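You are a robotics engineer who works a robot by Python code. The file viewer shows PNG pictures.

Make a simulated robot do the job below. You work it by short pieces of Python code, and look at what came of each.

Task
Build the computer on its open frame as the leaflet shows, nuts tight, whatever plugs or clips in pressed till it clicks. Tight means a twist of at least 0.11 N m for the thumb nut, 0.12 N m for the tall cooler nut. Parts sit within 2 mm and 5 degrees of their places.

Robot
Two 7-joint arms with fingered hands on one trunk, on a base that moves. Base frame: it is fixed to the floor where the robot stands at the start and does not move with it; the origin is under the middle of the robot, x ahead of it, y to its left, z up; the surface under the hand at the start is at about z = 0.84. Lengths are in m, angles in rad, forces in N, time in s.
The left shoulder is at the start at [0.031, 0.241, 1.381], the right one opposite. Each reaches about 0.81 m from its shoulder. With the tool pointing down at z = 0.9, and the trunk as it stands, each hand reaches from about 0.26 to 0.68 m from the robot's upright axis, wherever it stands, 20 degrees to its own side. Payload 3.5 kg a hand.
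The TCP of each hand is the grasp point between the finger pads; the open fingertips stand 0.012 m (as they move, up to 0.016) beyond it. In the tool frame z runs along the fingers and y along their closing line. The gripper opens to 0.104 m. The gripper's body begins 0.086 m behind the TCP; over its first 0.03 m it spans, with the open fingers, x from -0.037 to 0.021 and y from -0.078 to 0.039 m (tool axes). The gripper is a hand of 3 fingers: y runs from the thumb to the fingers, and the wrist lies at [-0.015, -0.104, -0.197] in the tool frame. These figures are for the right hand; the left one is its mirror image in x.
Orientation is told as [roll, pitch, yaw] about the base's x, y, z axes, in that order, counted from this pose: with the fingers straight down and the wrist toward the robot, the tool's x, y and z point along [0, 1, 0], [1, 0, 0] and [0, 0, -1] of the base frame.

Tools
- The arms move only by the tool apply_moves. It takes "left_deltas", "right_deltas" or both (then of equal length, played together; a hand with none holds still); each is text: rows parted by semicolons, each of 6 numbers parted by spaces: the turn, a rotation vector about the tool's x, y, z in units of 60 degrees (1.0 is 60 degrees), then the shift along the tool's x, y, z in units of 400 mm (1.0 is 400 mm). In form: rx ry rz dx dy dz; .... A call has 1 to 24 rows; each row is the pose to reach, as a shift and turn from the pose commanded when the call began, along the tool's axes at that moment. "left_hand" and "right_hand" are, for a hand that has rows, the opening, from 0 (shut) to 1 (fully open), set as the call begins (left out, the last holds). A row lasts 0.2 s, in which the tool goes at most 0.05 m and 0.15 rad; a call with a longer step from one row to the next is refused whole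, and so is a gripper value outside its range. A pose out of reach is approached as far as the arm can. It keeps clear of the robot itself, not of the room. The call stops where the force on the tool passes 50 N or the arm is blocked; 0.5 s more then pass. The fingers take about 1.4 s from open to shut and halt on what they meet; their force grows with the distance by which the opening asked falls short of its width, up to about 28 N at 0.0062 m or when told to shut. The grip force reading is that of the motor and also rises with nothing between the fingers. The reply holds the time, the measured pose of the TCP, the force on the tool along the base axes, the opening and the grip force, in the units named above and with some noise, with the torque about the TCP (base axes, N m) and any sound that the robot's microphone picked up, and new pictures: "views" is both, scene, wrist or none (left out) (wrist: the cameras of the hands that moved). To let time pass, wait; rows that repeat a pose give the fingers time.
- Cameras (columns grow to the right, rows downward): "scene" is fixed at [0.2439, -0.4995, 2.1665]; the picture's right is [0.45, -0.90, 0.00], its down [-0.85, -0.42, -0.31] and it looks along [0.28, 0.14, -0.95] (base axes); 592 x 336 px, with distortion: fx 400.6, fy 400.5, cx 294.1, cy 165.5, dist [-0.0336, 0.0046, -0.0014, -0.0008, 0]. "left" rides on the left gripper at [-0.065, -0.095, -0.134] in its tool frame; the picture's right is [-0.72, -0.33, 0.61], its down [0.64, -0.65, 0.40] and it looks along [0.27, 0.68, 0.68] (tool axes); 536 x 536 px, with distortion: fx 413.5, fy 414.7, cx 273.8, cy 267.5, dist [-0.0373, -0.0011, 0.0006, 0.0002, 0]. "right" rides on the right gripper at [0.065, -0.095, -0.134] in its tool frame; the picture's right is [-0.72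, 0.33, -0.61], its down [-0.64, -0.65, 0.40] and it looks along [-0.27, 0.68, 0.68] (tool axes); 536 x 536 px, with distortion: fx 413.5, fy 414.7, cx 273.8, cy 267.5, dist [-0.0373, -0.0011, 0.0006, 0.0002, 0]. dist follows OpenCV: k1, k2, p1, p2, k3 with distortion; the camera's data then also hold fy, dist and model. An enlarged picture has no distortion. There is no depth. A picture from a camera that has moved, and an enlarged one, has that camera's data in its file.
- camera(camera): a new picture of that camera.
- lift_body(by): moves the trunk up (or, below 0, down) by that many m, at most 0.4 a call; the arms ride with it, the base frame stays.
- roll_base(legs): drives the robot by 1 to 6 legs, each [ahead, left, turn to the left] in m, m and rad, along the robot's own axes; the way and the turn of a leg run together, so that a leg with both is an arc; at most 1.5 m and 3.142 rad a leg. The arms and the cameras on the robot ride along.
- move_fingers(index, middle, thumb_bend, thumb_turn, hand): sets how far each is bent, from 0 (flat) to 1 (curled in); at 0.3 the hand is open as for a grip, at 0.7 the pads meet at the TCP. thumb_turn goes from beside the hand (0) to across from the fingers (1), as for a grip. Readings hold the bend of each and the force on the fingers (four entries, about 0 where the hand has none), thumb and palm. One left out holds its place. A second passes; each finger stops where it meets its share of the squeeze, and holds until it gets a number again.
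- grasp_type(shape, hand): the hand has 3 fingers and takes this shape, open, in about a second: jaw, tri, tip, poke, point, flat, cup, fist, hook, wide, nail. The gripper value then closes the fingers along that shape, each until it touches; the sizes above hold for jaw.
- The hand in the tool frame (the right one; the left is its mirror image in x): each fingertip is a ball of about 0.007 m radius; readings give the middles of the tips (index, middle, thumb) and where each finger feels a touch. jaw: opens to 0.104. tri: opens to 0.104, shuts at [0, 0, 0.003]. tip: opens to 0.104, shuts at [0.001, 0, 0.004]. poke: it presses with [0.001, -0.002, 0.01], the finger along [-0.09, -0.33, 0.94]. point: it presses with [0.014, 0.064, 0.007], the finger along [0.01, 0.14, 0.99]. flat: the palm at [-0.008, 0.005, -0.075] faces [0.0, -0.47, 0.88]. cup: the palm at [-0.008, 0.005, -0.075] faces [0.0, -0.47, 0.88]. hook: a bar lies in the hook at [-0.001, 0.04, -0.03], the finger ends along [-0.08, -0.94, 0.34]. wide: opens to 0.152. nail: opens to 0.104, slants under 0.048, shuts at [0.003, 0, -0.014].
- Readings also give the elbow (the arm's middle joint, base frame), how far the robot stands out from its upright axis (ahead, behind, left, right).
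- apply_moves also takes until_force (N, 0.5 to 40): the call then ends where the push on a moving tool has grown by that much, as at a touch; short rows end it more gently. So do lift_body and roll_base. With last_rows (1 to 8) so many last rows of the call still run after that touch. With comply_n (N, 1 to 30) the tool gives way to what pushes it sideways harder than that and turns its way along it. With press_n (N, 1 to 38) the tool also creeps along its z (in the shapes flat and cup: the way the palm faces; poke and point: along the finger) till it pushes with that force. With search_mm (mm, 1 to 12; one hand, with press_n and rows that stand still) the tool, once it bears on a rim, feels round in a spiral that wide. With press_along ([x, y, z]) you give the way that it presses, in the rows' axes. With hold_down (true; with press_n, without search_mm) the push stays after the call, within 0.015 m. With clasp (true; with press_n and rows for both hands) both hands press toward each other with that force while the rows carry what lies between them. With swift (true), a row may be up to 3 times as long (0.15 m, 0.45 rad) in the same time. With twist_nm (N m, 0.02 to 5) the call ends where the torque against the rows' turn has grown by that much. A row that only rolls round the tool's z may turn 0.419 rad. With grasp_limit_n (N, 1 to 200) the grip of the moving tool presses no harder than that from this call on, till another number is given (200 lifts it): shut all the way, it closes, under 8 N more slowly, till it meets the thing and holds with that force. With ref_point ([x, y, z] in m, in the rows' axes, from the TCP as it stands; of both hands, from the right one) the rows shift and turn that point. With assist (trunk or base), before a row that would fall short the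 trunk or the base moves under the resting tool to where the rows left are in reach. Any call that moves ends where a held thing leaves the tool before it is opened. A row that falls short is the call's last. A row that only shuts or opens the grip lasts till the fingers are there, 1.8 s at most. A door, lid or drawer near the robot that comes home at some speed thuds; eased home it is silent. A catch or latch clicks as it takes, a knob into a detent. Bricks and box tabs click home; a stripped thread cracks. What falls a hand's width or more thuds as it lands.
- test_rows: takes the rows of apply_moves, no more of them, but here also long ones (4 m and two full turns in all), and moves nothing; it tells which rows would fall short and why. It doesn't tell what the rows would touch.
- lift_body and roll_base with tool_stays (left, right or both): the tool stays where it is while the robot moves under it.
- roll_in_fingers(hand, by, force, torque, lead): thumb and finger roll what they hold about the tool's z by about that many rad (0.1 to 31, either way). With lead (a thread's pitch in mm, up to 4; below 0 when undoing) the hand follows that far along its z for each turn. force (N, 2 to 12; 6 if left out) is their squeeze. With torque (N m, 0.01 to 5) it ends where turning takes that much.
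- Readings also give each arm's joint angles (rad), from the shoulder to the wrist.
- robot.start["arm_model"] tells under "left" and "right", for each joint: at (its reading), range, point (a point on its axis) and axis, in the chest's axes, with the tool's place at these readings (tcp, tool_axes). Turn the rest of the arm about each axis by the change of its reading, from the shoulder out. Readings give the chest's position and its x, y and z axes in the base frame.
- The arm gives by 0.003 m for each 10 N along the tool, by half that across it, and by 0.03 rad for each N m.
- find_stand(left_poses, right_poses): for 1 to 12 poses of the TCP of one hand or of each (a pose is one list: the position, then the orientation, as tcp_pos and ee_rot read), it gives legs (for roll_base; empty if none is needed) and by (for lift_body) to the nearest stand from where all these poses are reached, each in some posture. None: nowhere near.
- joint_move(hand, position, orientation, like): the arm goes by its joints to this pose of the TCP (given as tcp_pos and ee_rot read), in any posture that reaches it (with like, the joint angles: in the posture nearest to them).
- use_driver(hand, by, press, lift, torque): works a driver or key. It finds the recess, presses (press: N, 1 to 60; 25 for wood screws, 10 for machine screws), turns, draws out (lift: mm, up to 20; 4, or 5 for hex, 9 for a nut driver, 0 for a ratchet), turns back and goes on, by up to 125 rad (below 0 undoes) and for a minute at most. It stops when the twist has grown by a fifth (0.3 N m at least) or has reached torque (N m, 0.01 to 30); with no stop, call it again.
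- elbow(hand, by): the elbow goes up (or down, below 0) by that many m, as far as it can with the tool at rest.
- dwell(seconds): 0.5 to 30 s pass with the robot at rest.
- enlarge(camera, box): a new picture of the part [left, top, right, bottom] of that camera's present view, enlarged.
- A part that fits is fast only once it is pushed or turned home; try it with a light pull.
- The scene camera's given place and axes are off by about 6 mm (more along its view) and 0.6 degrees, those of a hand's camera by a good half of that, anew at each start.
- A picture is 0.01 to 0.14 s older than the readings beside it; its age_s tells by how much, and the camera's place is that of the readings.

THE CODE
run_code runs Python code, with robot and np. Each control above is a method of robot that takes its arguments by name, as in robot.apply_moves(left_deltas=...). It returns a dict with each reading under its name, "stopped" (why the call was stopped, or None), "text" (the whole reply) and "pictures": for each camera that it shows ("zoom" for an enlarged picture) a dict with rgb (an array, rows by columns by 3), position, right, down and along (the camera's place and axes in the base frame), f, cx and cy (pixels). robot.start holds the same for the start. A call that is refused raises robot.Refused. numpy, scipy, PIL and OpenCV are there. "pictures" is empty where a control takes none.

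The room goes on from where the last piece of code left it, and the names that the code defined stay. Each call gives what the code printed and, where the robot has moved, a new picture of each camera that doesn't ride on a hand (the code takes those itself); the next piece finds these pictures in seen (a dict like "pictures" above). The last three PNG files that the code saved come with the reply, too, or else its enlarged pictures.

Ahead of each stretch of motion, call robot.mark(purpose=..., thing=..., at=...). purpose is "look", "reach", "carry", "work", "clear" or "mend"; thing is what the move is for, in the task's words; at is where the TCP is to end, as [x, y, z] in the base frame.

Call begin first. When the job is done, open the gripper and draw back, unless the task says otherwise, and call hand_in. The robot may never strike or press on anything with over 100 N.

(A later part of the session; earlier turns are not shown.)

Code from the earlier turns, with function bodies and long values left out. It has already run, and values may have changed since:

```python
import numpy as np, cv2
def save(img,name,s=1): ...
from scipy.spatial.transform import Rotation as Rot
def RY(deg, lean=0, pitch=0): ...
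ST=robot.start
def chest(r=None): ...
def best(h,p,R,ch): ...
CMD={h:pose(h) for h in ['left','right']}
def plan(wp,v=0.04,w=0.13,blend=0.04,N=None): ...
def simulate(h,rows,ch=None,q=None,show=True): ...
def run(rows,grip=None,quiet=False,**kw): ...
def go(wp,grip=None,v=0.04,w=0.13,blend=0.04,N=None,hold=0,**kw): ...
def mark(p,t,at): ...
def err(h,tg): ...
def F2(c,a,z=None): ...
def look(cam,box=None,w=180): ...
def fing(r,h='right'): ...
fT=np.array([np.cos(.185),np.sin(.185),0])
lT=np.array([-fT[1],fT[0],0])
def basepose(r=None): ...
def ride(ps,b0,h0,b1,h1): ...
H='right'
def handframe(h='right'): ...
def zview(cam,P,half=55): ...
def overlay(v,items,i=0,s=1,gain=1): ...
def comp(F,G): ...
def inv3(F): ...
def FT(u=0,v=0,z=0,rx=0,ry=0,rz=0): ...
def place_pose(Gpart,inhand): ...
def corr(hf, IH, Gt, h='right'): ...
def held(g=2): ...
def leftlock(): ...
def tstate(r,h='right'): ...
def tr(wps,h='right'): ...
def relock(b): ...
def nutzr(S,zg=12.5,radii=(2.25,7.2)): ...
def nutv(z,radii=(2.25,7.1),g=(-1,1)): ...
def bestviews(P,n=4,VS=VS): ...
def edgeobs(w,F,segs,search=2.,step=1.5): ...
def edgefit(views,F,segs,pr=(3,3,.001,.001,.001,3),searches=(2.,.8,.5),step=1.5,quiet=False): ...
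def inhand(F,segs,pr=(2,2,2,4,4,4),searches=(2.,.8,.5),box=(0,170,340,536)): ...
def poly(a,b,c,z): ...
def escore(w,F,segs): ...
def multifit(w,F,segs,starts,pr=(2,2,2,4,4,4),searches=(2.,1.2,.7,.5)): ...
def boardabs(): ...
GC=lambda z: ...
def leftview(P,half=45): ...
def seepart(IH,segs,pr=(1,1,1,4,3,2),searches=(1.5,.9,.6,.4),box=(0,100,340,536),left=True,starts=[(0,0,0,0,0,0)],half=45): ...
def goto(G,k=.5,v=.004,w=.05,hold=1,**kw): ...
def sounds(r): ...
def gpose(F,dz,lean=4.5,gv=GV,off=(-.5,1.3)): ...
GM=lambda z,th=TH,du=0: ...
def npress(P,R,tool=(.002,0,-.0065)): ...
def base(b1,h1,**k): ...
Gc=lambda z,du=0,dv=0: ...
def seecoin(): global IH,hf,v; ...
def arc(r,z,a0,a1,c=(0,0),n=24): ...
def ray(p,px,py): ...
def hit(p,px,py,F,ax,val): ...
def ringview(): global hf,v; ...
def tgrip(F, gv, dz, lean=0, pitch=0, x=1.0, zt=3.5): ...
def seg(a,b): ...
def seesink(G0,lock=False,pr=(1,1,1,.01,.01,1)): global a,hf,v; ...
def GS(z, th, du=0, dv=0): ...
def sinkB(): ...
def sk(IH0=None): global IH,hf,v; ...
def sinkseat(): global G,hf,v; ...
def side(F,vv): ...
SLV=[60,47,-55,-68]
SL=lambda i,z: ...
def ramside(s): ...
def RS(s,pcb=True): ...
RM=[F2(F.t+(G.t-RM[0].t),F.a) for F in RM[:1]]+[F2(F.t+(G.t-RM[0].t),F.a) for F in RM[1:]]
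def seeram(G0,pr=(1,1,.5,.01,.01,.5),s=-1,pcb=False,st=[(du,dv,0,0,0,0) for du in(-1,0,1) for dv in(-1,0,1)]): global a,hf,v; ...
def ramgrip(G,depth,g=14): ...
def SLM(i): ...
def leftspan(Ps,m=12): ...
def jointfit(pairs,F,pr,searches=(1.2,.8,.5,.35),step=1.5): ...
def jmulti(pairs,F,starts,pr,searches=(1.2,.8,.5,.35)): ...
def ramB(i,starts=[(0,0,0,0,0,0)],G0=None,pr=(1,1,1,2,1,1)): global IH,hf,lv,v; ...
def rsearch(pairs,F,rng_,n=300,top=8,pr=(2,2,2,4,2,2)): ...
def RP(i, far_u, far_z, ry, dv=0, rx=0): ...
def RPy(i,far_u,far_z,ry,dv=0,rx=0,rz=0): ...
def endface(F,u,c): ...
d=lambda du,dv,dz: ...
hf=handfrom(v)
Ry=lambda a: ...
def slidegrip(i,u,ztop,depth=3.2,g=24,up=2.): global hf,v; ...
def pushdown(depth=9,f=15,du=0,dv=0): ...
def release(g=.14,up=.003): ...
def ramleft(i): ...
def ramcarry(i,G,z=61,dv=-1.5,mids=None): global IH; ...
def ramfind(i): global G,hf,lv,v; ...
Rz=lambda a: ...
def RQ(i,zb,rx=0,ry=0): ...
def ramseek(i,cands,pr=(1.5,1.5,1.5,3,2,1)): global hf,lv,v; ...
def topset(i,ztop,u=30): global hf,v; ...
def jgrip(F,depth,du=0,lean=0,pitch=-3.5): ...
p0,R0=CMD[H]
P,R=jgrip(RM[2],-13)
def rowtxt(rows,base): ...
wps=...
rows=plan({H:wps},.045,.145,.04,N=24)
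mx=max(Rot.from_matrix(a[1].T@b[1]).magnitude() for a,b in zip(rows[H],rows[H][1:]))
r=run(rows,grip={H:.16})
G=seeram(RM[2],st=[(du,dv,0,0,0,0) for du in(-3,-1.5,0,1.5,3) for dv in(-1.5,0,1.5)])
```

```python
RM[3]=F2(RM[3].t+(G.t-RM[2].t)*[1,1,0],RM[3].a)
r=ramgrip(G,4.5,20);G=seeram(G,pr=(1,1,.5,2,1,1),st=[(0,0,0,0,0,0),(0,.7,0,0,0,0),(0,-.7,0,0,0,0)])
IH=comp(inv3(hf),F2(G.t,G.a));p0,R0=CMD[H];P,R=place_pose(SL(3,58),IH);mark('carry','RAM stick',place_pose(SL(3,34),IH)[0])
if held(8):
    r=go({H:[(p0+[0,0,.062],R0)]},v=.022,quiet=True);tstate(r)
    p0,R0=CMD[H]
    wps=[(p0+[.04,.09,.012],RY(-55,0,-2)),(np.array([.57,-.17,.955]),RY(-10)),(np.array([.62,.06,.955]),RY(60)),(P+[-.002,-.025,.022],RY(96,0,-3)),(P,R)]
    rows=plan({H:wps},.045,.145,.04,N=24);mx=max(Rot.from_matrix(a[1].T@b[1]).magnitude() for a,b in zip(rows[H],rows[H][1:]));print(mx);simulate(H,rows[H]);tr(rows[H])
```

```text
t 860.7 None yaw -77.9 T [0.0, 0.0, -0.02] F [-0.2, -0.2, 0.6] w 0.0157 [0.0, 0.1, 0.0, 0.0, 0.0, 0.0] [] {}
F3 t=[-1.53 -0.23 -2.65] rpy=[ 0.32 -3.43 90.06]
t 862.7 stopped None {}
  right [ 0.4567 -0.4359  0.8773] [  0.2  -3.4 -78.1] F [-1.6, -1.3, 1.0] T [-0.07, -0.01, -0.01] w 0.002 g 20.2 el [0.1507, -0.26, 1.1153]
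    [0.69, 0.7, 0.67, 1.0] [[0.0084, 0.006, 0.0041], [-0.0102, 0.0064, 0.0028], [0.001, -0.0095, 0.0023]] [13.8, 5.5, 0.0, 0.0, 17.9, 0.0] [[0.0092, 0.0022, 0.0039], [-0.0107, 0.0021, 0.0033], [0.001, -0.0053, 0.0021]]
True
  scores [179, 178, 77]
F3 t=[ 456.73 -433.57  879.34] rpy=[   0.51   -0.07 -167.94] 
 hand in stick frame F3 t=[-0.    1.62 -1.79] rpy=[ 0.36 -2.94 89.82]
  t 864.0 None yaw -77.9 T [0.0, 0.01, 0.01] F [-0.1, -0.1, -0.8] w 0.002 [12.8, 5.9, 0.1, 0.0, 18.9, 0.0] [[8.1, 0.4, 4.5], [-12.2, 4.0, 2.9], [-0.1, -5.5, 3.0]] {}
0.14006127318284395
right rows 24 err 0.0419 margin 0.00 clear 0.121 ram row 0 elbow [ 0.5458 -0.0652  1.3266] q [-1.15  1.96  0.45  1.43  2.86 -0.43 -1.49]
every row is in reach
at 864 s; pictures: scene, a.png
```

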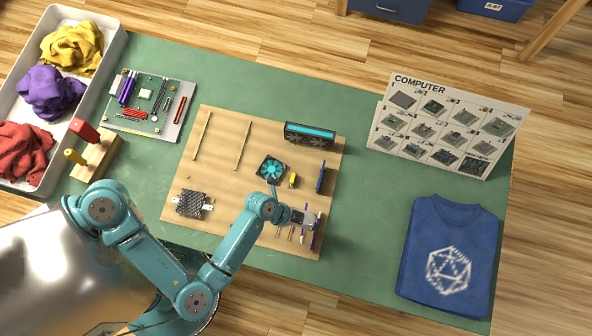

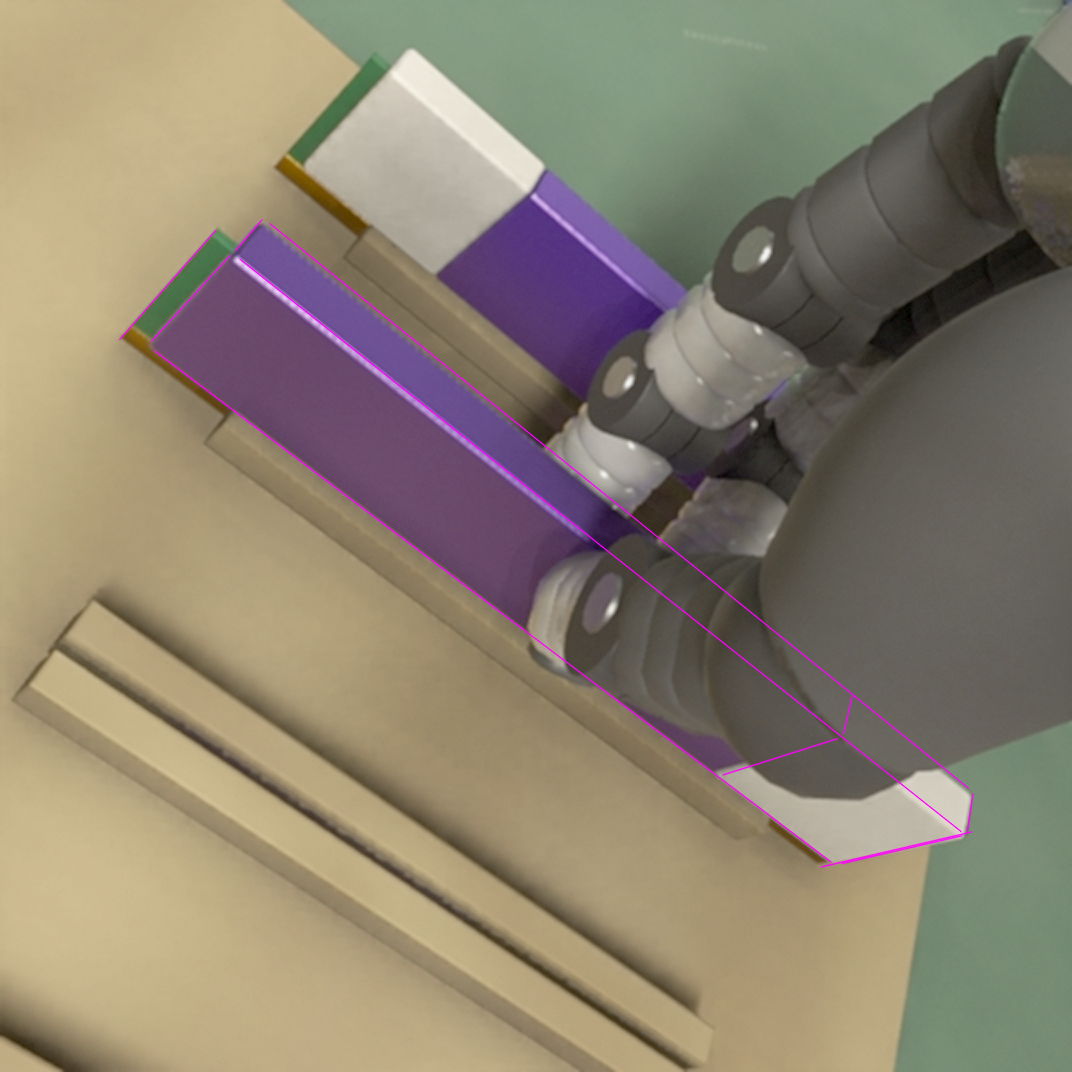

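```python
v=look(H,(0,100,536,536),110);hf=handframe()
G=rsearch([(v,RS(-1))],comp(hf,comp(IH,FT(0,0,0,0,0,-4))),(1,1,.5,4,2,7),n=40,top=5,pr=(1.5,1,.5,4,2,3));IH=comp(inv3(hf),G);print(IH)
a=zview(H,G.mm(-10,0,-10),170);save(overlay(a,[(G,RS(-1))],s=2,gain=1.3),'a.png');print(ST['right_joint angles'])
P,R=place_pose(SL(3,58),IH)
for m1,m2,m3 in (((.53,-.35,.95,-55),(.62,-.17,.95,-10),(.64,.06,.95,60)),((.52,-.33,.945,-45),(.60,-.15,.945,15),(.63,.06,.945,70)),((.54,-.36,.945,-40),(.62,-.17,.945,20),(.64,.06,.945,70))):
    wps=[(np.array(m[:3]),RY(m[3])) for m in(m1,m2,m3)]+[(P+[-.002,-.025,.022],Rz(-6)@R),(P,R)]
    rows=plan({H:wps},.045,.145,.04,N=24);mx=max(Rot.from_matrix(a_[1].T@b[1]).magnitude() for a_,b in zip(rows[H],rows[H][1:]));print(mx);simulate(H,rows[H]);tr(rows[H])
```

```text
search [304, 302, 302, 302, 301] 32s
F3 t=[-1.74 -0.65  2.05] rpy=[ -4.48   0.21 -84.67]
[-0.935, -0.023, 1.363, 1.957, 0.281, -1.401, 1.326]
0.13657162006197626
right rows 24 err 0.0000 margin 0.20 clear 0.121 ram row 0 elbow [ 0.504  -0.0953  1.1597] q [ 0.4   1.02 -0.35  1.22  1.66 -0.95 -0.98]
every row is in reach
0.13977126878052662
right rows 24 err 0.0383 margin 0.00 clear 0.120 ram row 0 elbow [ 0.5455 -0.0708  1.3248] q [-1.15  1.94  0.45  1.46  2.86 -0.36 -1.43]
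every row is in reach
0.13960971579371928
right rows 24 err 0.0383 margin 0.00 clear 0.116 ssd row 5 elbow [ 0.5455 -0.0708  1.3248] q [-1.15  1.94  0.45  1.46  2.86 -0.36 -1.43]
every row is in reach
at 864 s; pictures: scene, a.png
```

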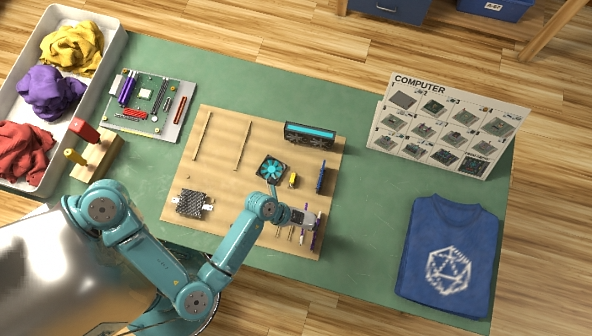

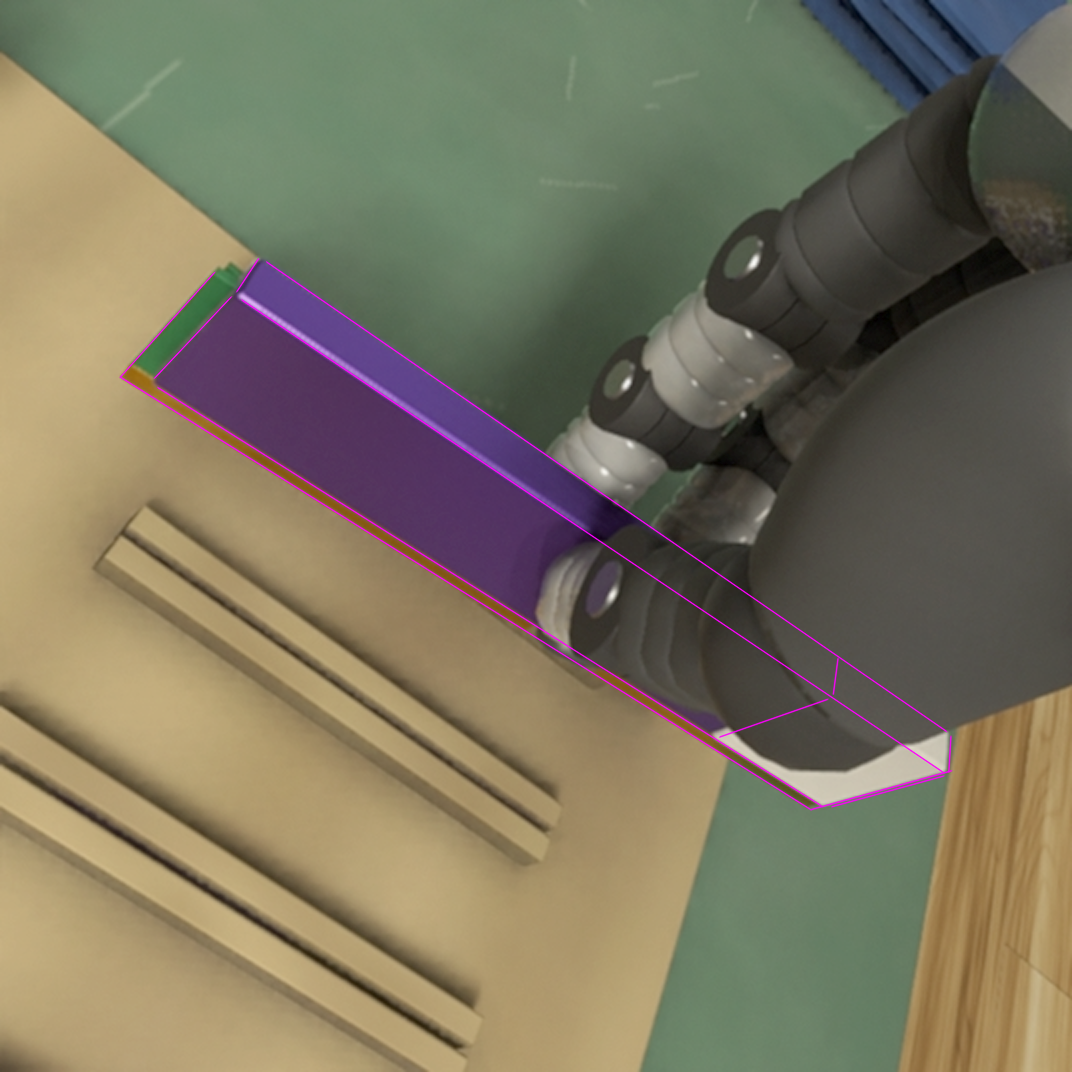

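```python
wps=[(np.array(m[:3]),RY(m[3])) for m in((.535,-.35,.95,-58),(.625,-.16,.95,-14),(.645,.06,.95,54))]+[(P+[-.002,-.025,.022],Rz(-7)@R),(P,R)]
rows=plan({H:wps},.045,.145,.04,N=24);mx=max(Rot.from_matrix(a_[1].T@b[1]).magnitude() for a_,b in zip(rows[H],rows[H][1:]));print(mx);q=simulate(H,rows[H]);assert mx<.149 and q[0]>0
r=run(rows);fing(r);print(sounds(r),r['right_joint angles']);err(H,CMD[H])
BD=boardabs();leftlock();G=ramB(3,starts=[(0,0,0,rx,0,rz) for rx in(-1.5,0,1.5) for rz in(-1,0,1)])
```

```text
0.13682309404377274
right rows 24 err 0.0001 margin 0.21 clear 0.121 ram row 0 elbow [ 0.5038 -0.0953  1.1594] q [ 0.39  1.02 -0.35  1.22  1.66 -0.95 -0.98]
t 869.3 stopped None {}
  right [0.6535 0.2304 0.9214] [-0.1 -4.6 97.2] F [-1.3, 0.2, -0.9] T [0.01, -0.01, 0.02] w 0.0031 g 20.1 el [0.4979, -0.0926, 1.1514]
    [0.71, 0.7, 0.67, 1.0] [[0.0058, 0.0058, 0.0031], [-0.0108, 0.008, 0.0039], [-0.0001, -0.01, 0.0023]] [13.9, 4.9, 0.0, 0.1, 18.8, 0.0] [[0.0065, 0.0013, 0.0023], [-0.0104, 0.0029, 0.0028], [0.0013, -0.0046, 0.0032]]
[] [0.38, 0.969, -0.264, 1.213, 1.583, -0.998, -0.979]
  err right [-0.3  1.6  2.   2.1 -4.2 -1.2]
  left says F3 t=[-0.08 -0.04 -0.38] rpy=[-0.01  0.06  0.  ] 14
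 lock left n 14 / 14 med 0.036 board off [ 0.2 -0.1 -0.6] -0.01
 lock right n 3 / 3 med 0.041 board off [-0.3  0.3 -1. ] 0.0
  scores [498, 432, 408, 370, 344, 334, 330, 324, 313]
  in hand F3 t=[-1.67 -0.66  1.19] rpy=[ -3.7    2.57 -84.18] 
  on board F3 t=[ 29.6  -65.94  60.05] rpy=[0.81 2.08 0.64]
  bottom ends [[-38.2, 1.8, 29.1], [95.0, 3.3, 24.3]]
at 869 s; pictures: scene, a.png
```

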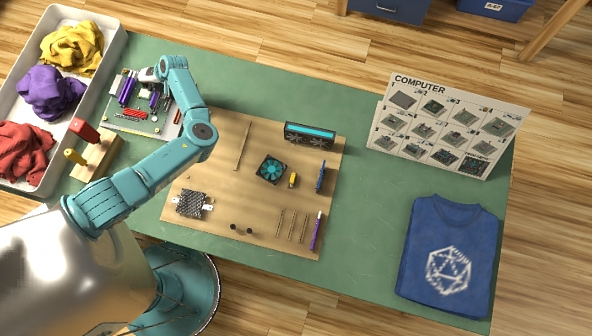

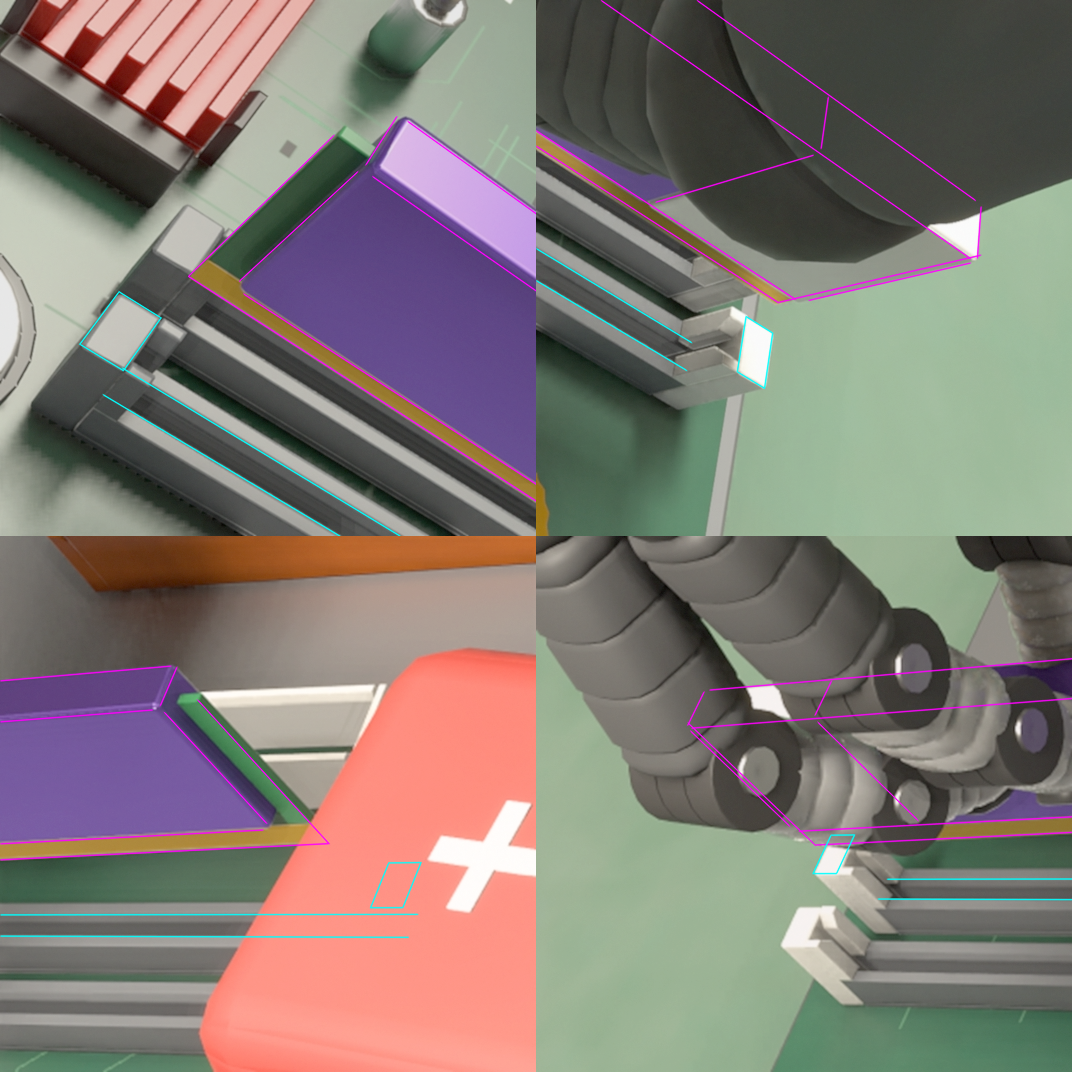

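```python
r=goto(SL(3,51.8),k=.3,v=.004,w=.025,hold=2);err(H,CMD[H]);G=ramB(3)
```

```text
lag [-0.3  1.6  2. ]
  t 870.5 None yaw 96.8 T [0.0, -0.01, -0.01] F [0.1, 1.1, -1.2] w 0.0031 [14.0, 4.9, 0.0, 0.1, 18.7, 0.0] [[5.9, 0.8, 2.7], [-11.3, 4.0, 3.1], [0.3, -5.3, 4.0]] {}
  err right [-0.   0.8  1.5  4.1  1.7 -0.2]
 lock right n 6 / 6 med 0.028 board off [ 0.7  1.2 -0.3] -0.0
  scores [503]
  in hand F3 t=[-1.56 -0.75  1.06] rpy=[ -4.28   3.02 -84.11] 
  on board F3 t=[ 30.2  -69.06  51.6 ] rpy=[-0.38  0.71  0.13]
  bottom ends [[-36.9, -1.4, 19.0], [96.4, -1.1, 17.4]]
at 871 s; pictures: scene, a.png
```

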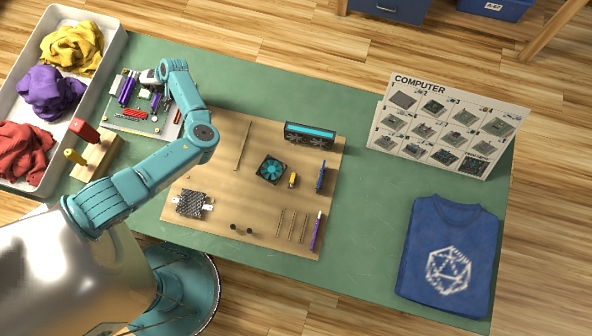

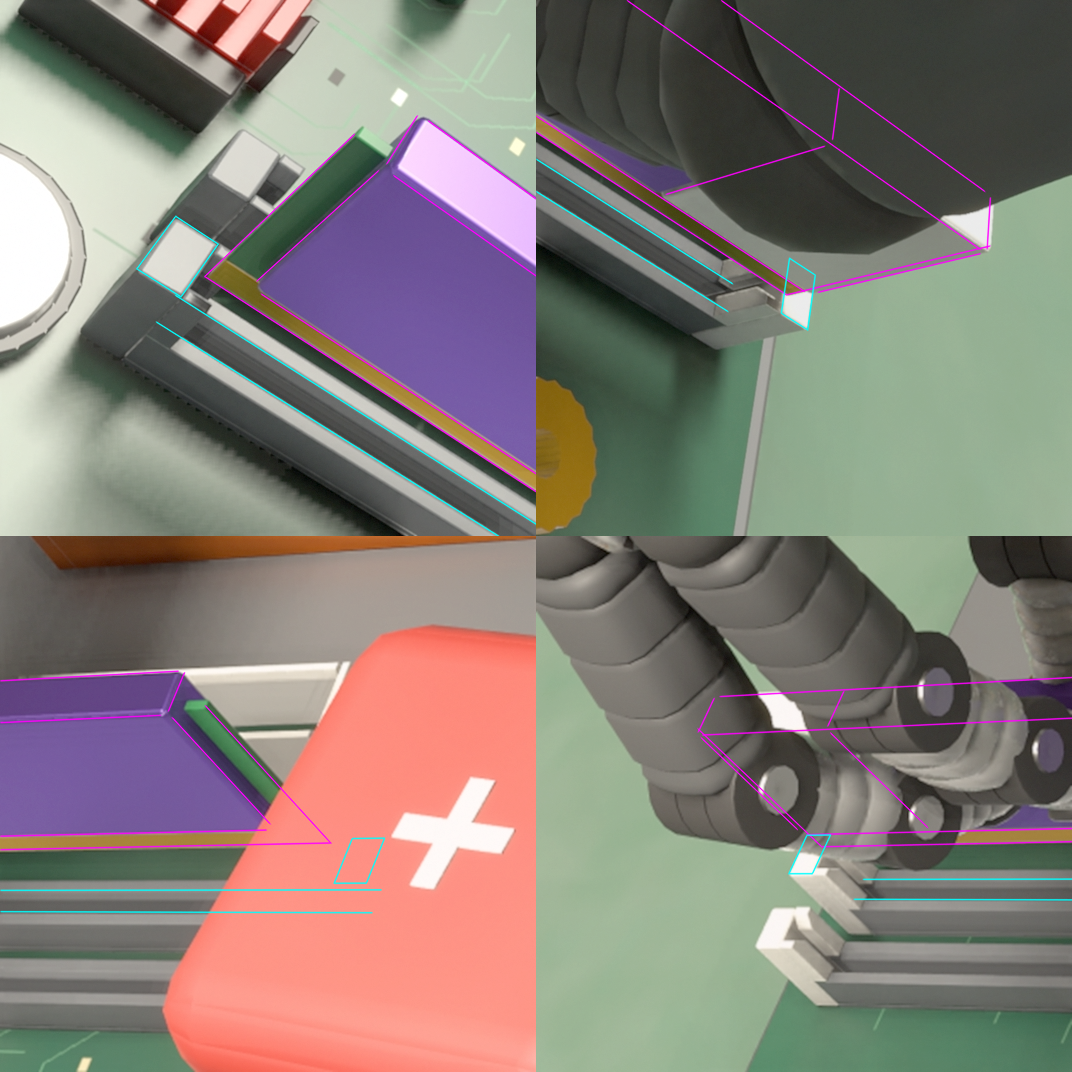

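```python
def ramin(i,depth=5.5,kv=.75,f=4):
    B=comp(inv3(BD),G);c=B.mm(0,0,-33.4)*1e3;dv=(SLV[i]-c[1]);tg=comp(comp(BD,FT(30,c[1]+kv*dv,c[2])),FT(0,0,33.4))
    P,R=corr(hf,IH,tg);print(BD.R.T@(P-CMD[H][0])*1e3)
    W=[(P,R),(P+d(0,0,-.5),R)]+[(P+d(0,0,-depth*s),R) for s in(.35,.7,1,1)]
    r=run({H:W},until_force=f,quiet=True);tstate(r);return r
r=ramin(3);G=ramB(3,starts=[(0,0,0,0,ry,0) for ry in(0,-1.5,1.5,-3,3)])
```

```text
[-0.1564  0.7577  0.0128]
  t 871.9 None yaw 97.1 T [-0.03, 0.0, 0.0] F [0.2, 0.1, -0.5] w 0.0036 [13.7, 5.8, 0.0, 0.0, 19.5, 0.0] [[6.6, 1.0, 3.5], [-11.2, 3.0, 3.0], [1.4, -4.7, 3.4]] {}
 lock right n 6 / 6 med 0.033 board off [-0.5  0.4 -0.2] 0.07
  scores [546, 509, 389, 335, 282]
  in hand F3 t=[-1.67 -0.51  0.98] rpy=[ -3.5   -0.04 -85.05] 
  on board F3 t=[ 31.12 -68.54  45.83] rpy=[ 0.65 -2.96 -1.05]
  bottom ends [[-33.7, 1.0, 9.0], [99.4, -1.4, 15.9]]
at 872 s; pictures: scene, a.png
```

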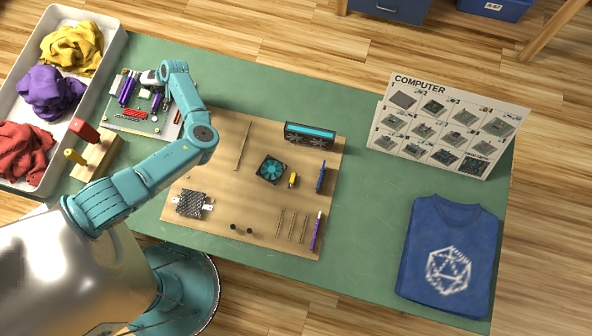

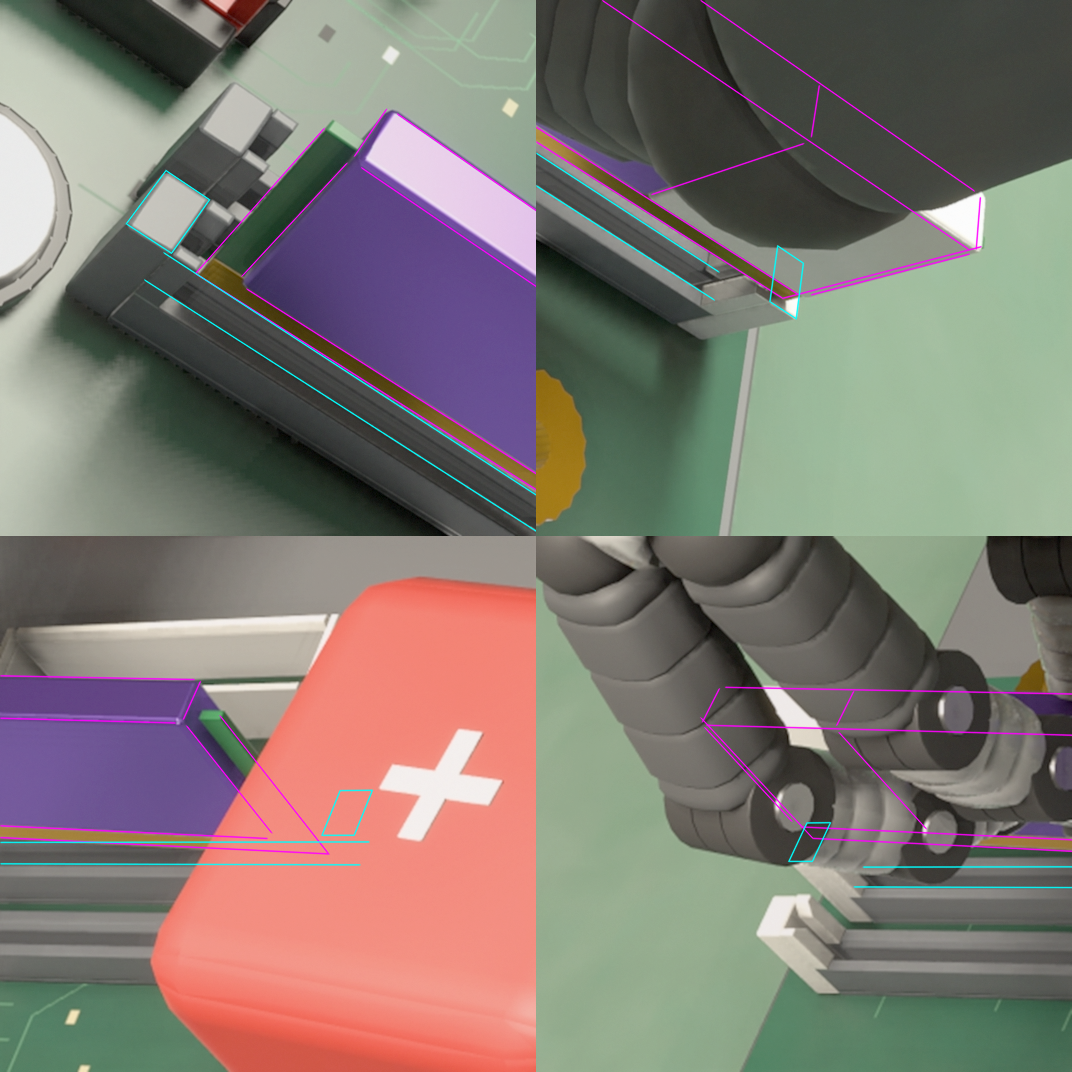

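```python
mark('mend','RAM stick',place_pose(SL(3,48),IH)[0])
def RN(i,near_u,near_z,ry,dv=0): return comp(comp(BD,FT(near_u,SLV[i]+dv,near_z,ry=ry)),FT(66.67,0,33.4))
p,R=CMD[H];P2,R2=corr(hf,IH,RN(3,-35.9,16.8,-2.2))
r=run({H:[(p+d(0,0,4),R),(p+d(0,0,7.5),R),(P2,R2),(P2,R2)]},quiet=True);tstate(r);G=ramB(3,starts=[(0,0,0,0,ry,rz) for ry in(0,1.2,2.4) for rz in(0,.8)])
```

```text
t 873.0 None yaw 97.8 T [0.01, 0.03, 0.04] F [0.5, 0.0, -0.1] w 0.0036 [13.9, 5.7, 0.0, 0.0, 19.5, 0.0] [[5.7, 1.1, 2.6], [-11.2, 2.7, 2.5], [1.0, -5.7, 2.9]] {}
 lock right n 5 / 5 med 0.026 board off [ 0.7 -0.5 -0.8] -0.02
  scores [492, 490, 490, 490, 489, 488]
  in hand F3 t=[-1.77 -0.61  1.18] rpy=[ -3.61   1.56 -84.92] 
  on board F3 t=[ 28.99 -67.34  52.07] rpy=[-0.03 -0.71  0.02]
  bottom ends [[-37.3, 0.6, 17.9], [96.1, 0.7, 19.5]]
at 873 s; pictures: scene, a.png
```

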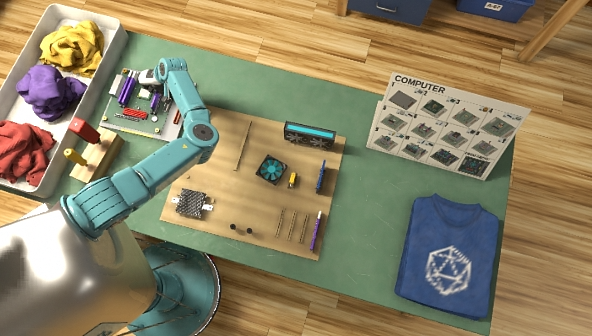

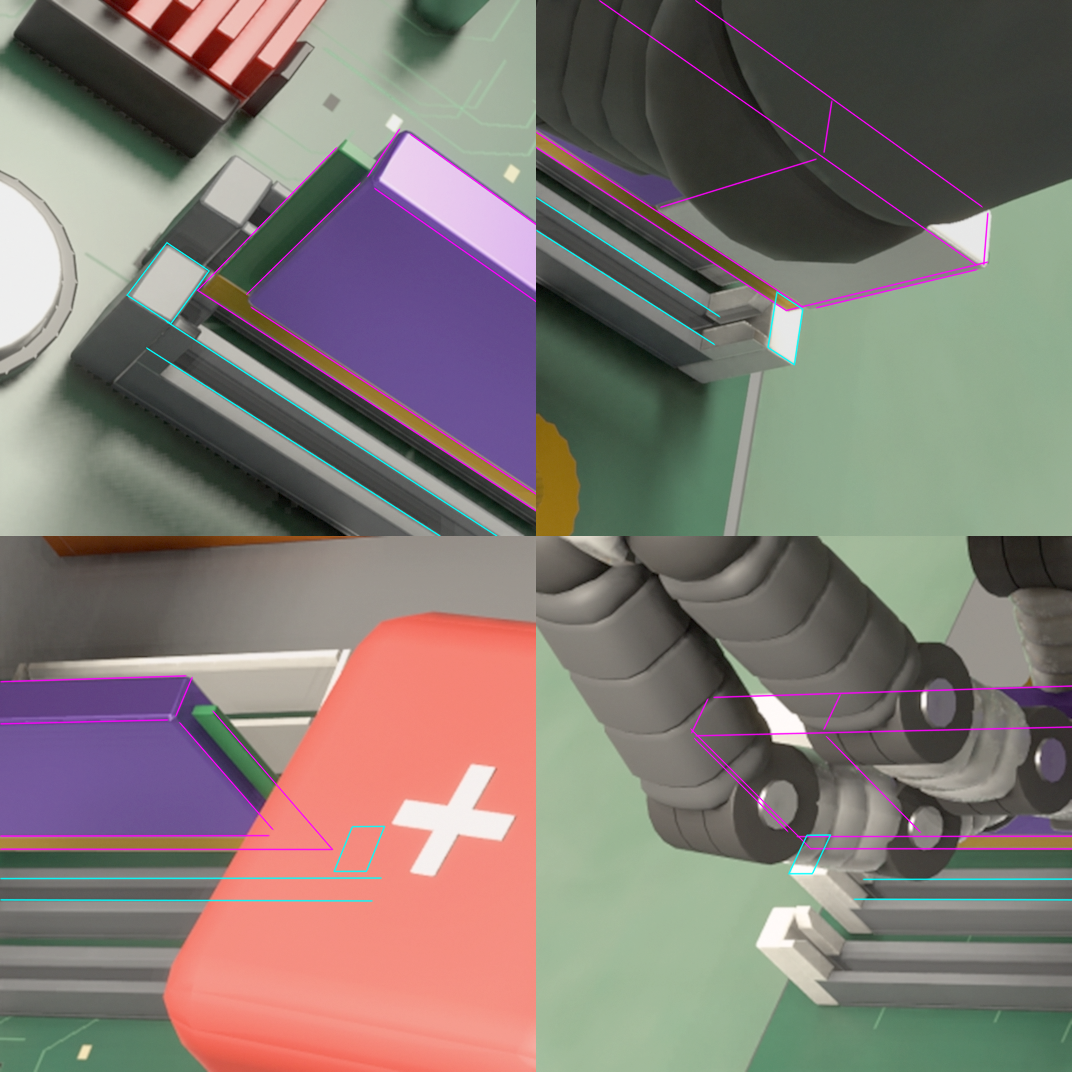

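```python
P2,R2=corr(hf,IH,RN(3,-36.0,16.6,-2.0,.2));print(BD.R.T@(P2-CMD[H][0])*1e3)
r=run({H:[(P2,R2),(P2+d(0,0,-1.6),R2),(P2+d(0,0,-3.2),R2),(P2+d(0,0,-3.2),R2)]},until_force=3,quiet=True);tstate(r);G=ramB(3,starts=[(0,0,0,0,ry,0) for ry in(0,1.2,-1.2)])
```

```text
[ 0.5216 -0.4604  0.2194]
  t 874.1 None yaw 97.9 T [-0.03, 0.03, 0.01] F [-0.3, 0.2, 0.4] w 0.0032 [13.7, 4.6, 0.1, 0.1, 18.5, 0.0] [[6.1, 1.1, 3.9], [-11.1, 3.1, 2.9], [1.9, -5.4, 3.1]] {}
 lock right n 6 / 6 med 0.022 board off [ 1.5  0.6 -0.6] 0.05
  scores [487, 480, 474]
  in hand F3 t=[-1.63 -0.77  1.01] rpy=[ -3.74   1.75 -85.02] 
  on board F3 t=[ 29.9  -68.75  50.41] rpy=[-0.32 -1.95 -0.05]
  bottom ends [[-35.6, -0.9, 14.8], [97.7, -1.0, 19.3]]
at 874 s; pictures: scene, a.png
```

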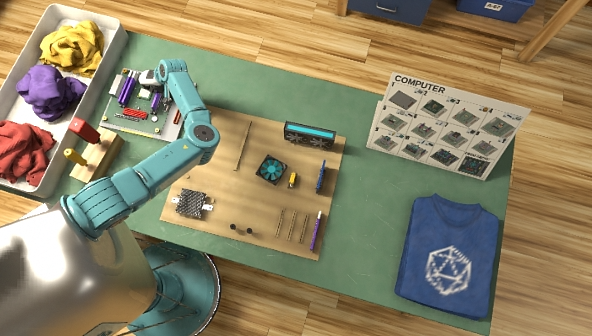

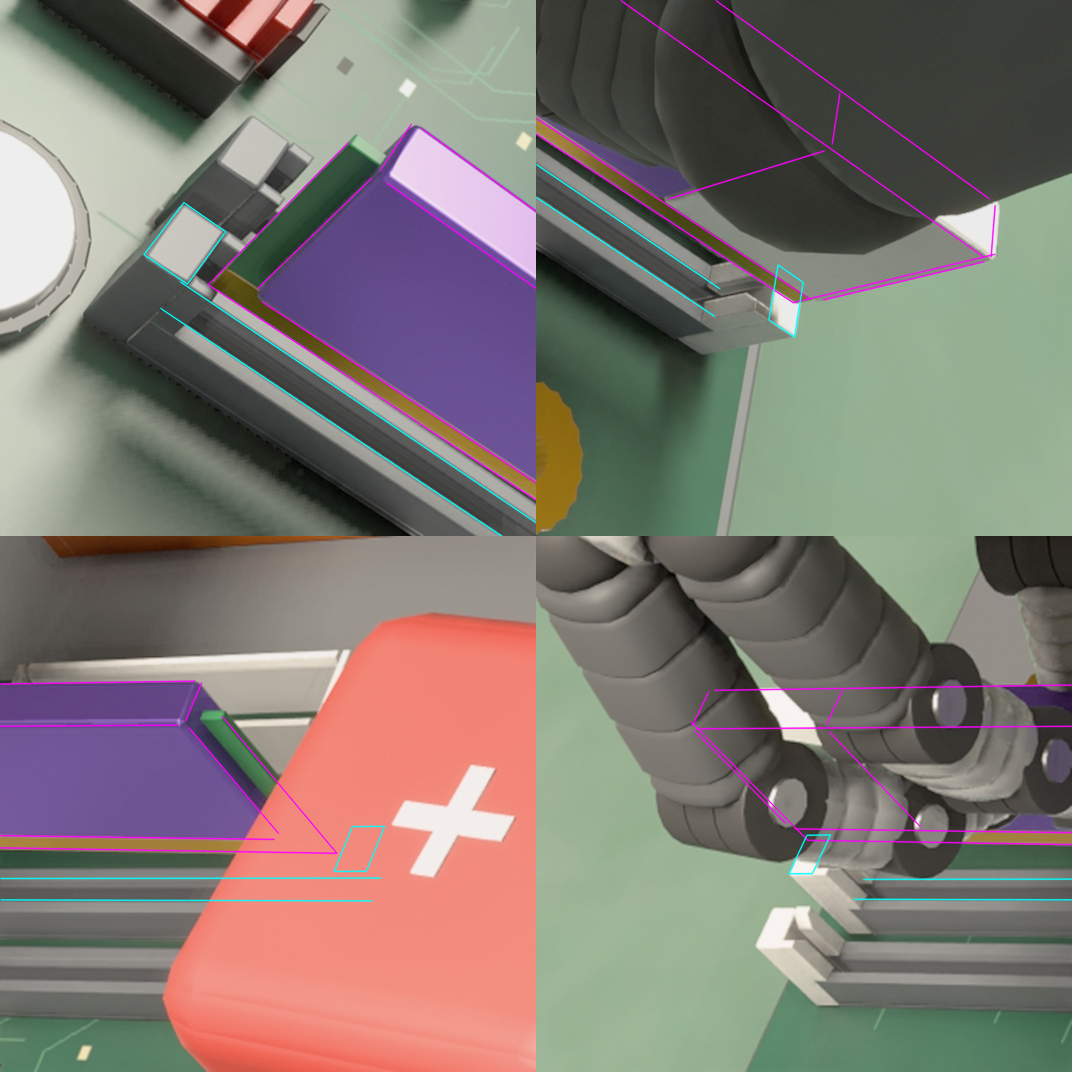

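```python
W=[corr(hf,IH,RN(3,u,z,ry,-.2)) for u,z,ry in((-37.1,14.6,-1.95),(-37.2,14,-1.9),(-37.2,13.4,-1.2),(-37.2,12.8,-.5),(-37.1,12,0),(-37.1,12,0))]
r=run({H:W},until_force=5,quiet=True);tstate(r);G=ramB(3,starts=[(0,0,0,0,ry,0) for ry in(0,1.2,-1.2,-2.4)])
```

```text
t 875.5 None yaw 97.9 T [-0.01, 0.01, 0.02] F [0.4, 0.7, 0.8] w 0.0026 [13.6, 5.1, 0.1, 0.1, 18.9, 0.0] [[4.9, 0.8, 3.0], [-12.2, 3.3, 2.4], [0.0, -5.7, 3.4]] {}
 lock right n 6 / 6 med 0.031 board off [ 0.6  0.4 -0.5] 0.08
  scores [525, 522, 522, 373]
  in hand F3 t=[-1.52 -1.35  0.89] rpy=[ -4.39   1.7  -85.27] 
  on board F3 t=[ 29.79 -67.39  45.69] rpy=[-0.8   0.07 -0.24]
  bottom ends [[-36.9, 0.4, 12.4], [96.4, -0.1, 12.2]]
at 876 s; pictures: scene, a.png
```

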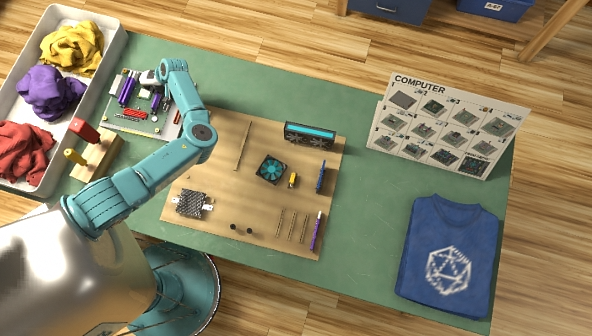

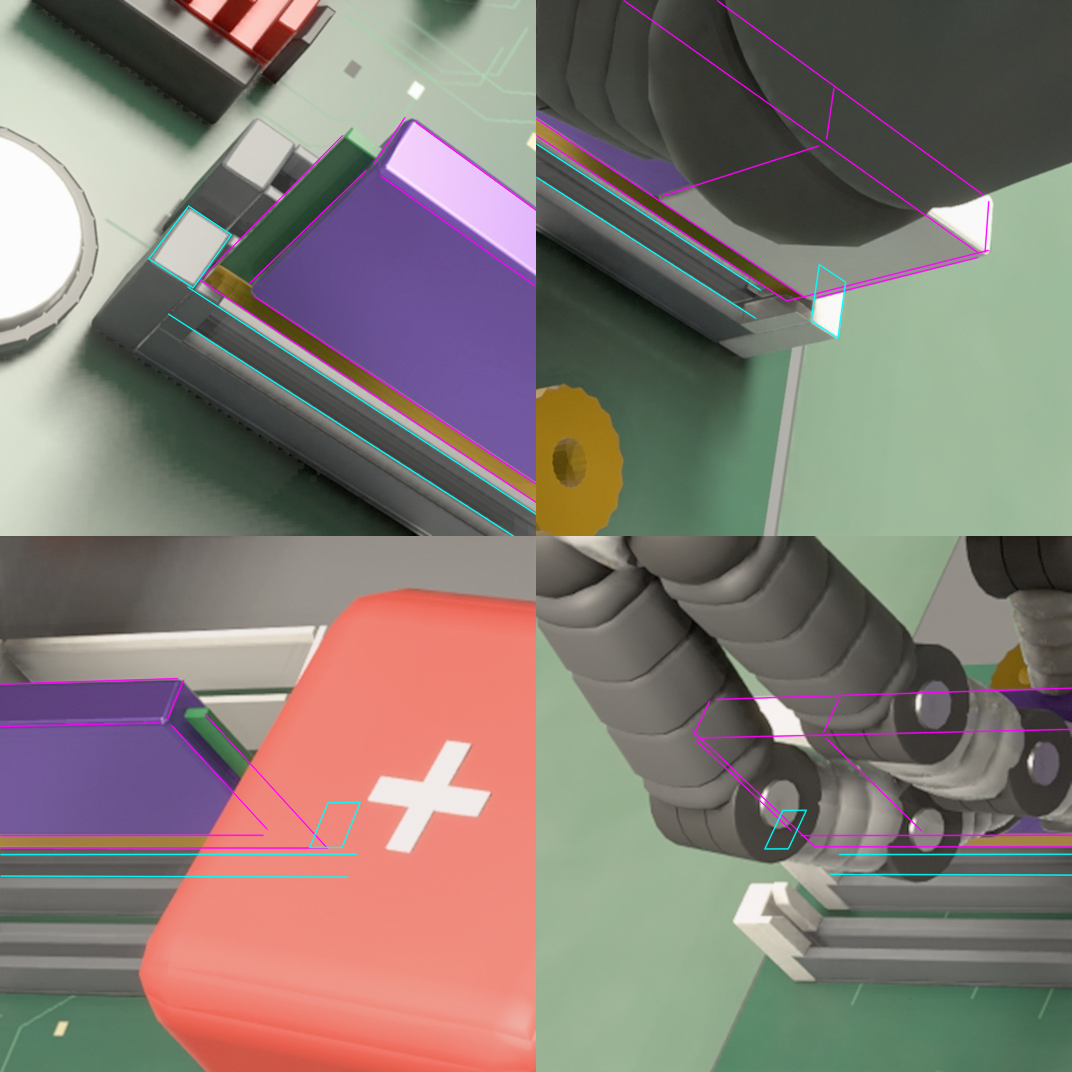

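```python
mark('work','RAM stick',place_pose(SL(3,34),IH)[0])
p,R=CMD[H];W=[(p+d(.1,-.5-.08*k,-2.1*k),R) for k in range(1,9)]
r=run({H:W+[W[-1]]},until_force=14,quiet=True);tstate(r);print(sounds(r))
G=ramseek(3,[(zb,0,ry) for zb in(.7,2.5,5,8) for ry in(-1.5,0,1.5)])
```

```text
t 877.5 None yaw 97.6 T [-0.04, 0.02, 0.0] F [-1.3, -1.2, 12.0] w 0.0021 [14.4, 5.6, 0.1, 0.0, 20.3, 0.1] [[4.5, 1.5, 2.4], [-11.3, 3.2, 2.1], [0.8, -5.0, 2.7]] {'heard': 'snap'}
['heard: snap']
 lock right n 6 / 6 med 0.016 board off [-0.1  0.6 -0.8] 0.09
[417, 403, 402, 355, 347, 324, 317, 281]
 lock right n 6 / 6 med 0.015 board off [-0.1  0.6 -0.8] 0.09
  scores [407]
  in hand F3 t=[-1.6  -1.29  1.29] rpy=[ -3.89   2.02 -85.15] 
  on board F3 t=[ 29.91 -67.58  33.89] rpy=[-0.1   0.14 -0.17]
  bottom ends [[-36.8, 0.6, 0.7], [96.5, 0.2, 0.3]]
 hand F3 t=[ 28.81 -65.79  32.68] rpy=[-1.55 -3.94 84.97]
at 878 s; pictures: scene, a.png
```

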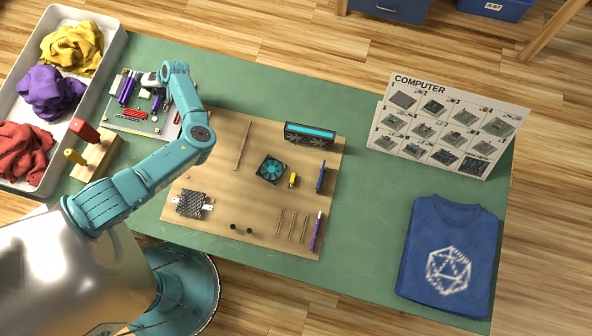

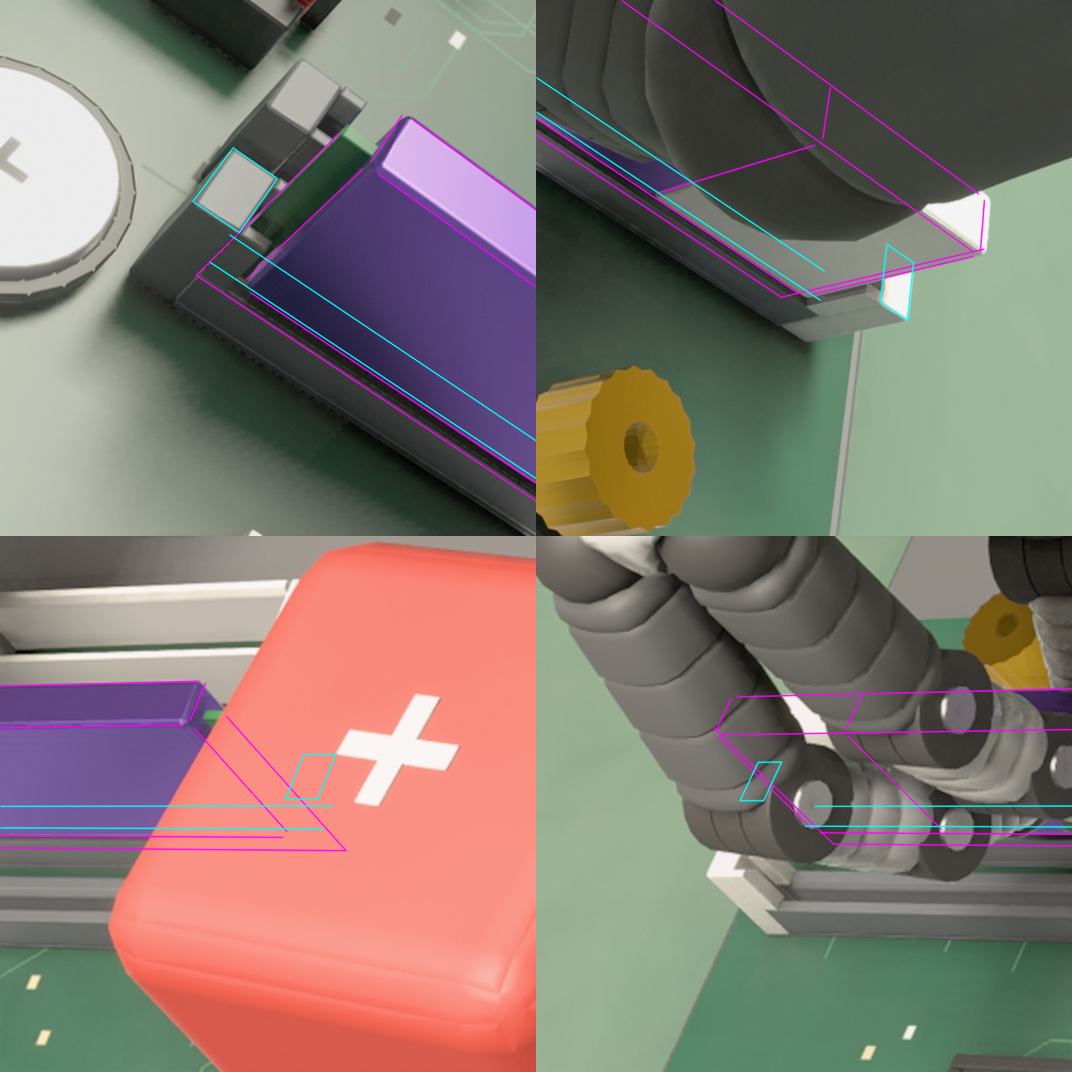

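```python
b0,h0=basepose();ch=chest();print(b0@lT,b0@fT,np.degrees(h0))
COOL=np.array([.362,-.068,.885])
T_={'ram4':jgrip(RM[3],1),'ram4up':jgrip(RM[3],-60),'slot':jgrip(SL(2,44),1),'slotup':jgrip(SL(2,80),1),'cool102':(COOL,RY(102)),'cool12':(COOL,RY(12)),'cool-78':(COOL,RY(-78)),'put12':(BD.mm(30,-4,48),RY(12)),'put102':(BD.mm(30,-4,48),RY(102))}
print(list(T_))
for dl,hd in((0,61.5),(-.06,61.5),(-.08,65),(-.1,68),(-.12,68),(-.1,61.5),(-.13,72),(-.1,75)):
    c2=ride(ch,b0,h0,b0+dl*lT,np.radians(hd));print(dl,hd,[round(float(best(H,p,R,c2)[0]),2) for p,R in T_.values()])
```

```text
0.025024352804660834 0.015088471405542094 61.45429311575682
['ram4', 'ram4up', 'slot', 'slotup', 'cool102', 'cool12', 'cool-78', 'put12', 'put102']
0 61.5 [-1.0, -1.0, 0.65, 0.75, 0.26, 0.01, 0.05, 0.6, 0.58]
-0.06 61.5 [-1.0, 0.11, 0.54, 0.64, 0.16, -1.0, 0.0, 0.64, 0.38]
-0.08 65 [-0.13, 0.08, 0.57, 0.68, 0.14, -1.0, -1.0, 0.63, 0.42]
-0.1 68 [0.11, 0.07, 0.59, 0.69, 0.12, -1.0, -1.0, 0.62, 0.42]
-0.12 68 [0.16, 0.08, 0.53, 0.64, 0.1, -1.0, -1.0, 0.65, 0.33]
-0.1 61.5 [0.32, 0.11, 0.41, 0.54, 0.12, -1.0, -1.0, 0.62, 0.16]
-0.13 72 [0.16, 0.07, 0.59, 0.69, 0.1, -1.0, -1.0, 0.63, 0.41]
-0.1 75 [-1.0, 0.04, 0.71, 0.81, 0.14, -1.0, -1.0, 0.58, 0.6]
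at 878 s; pictures: none, as the robot has not moved
```

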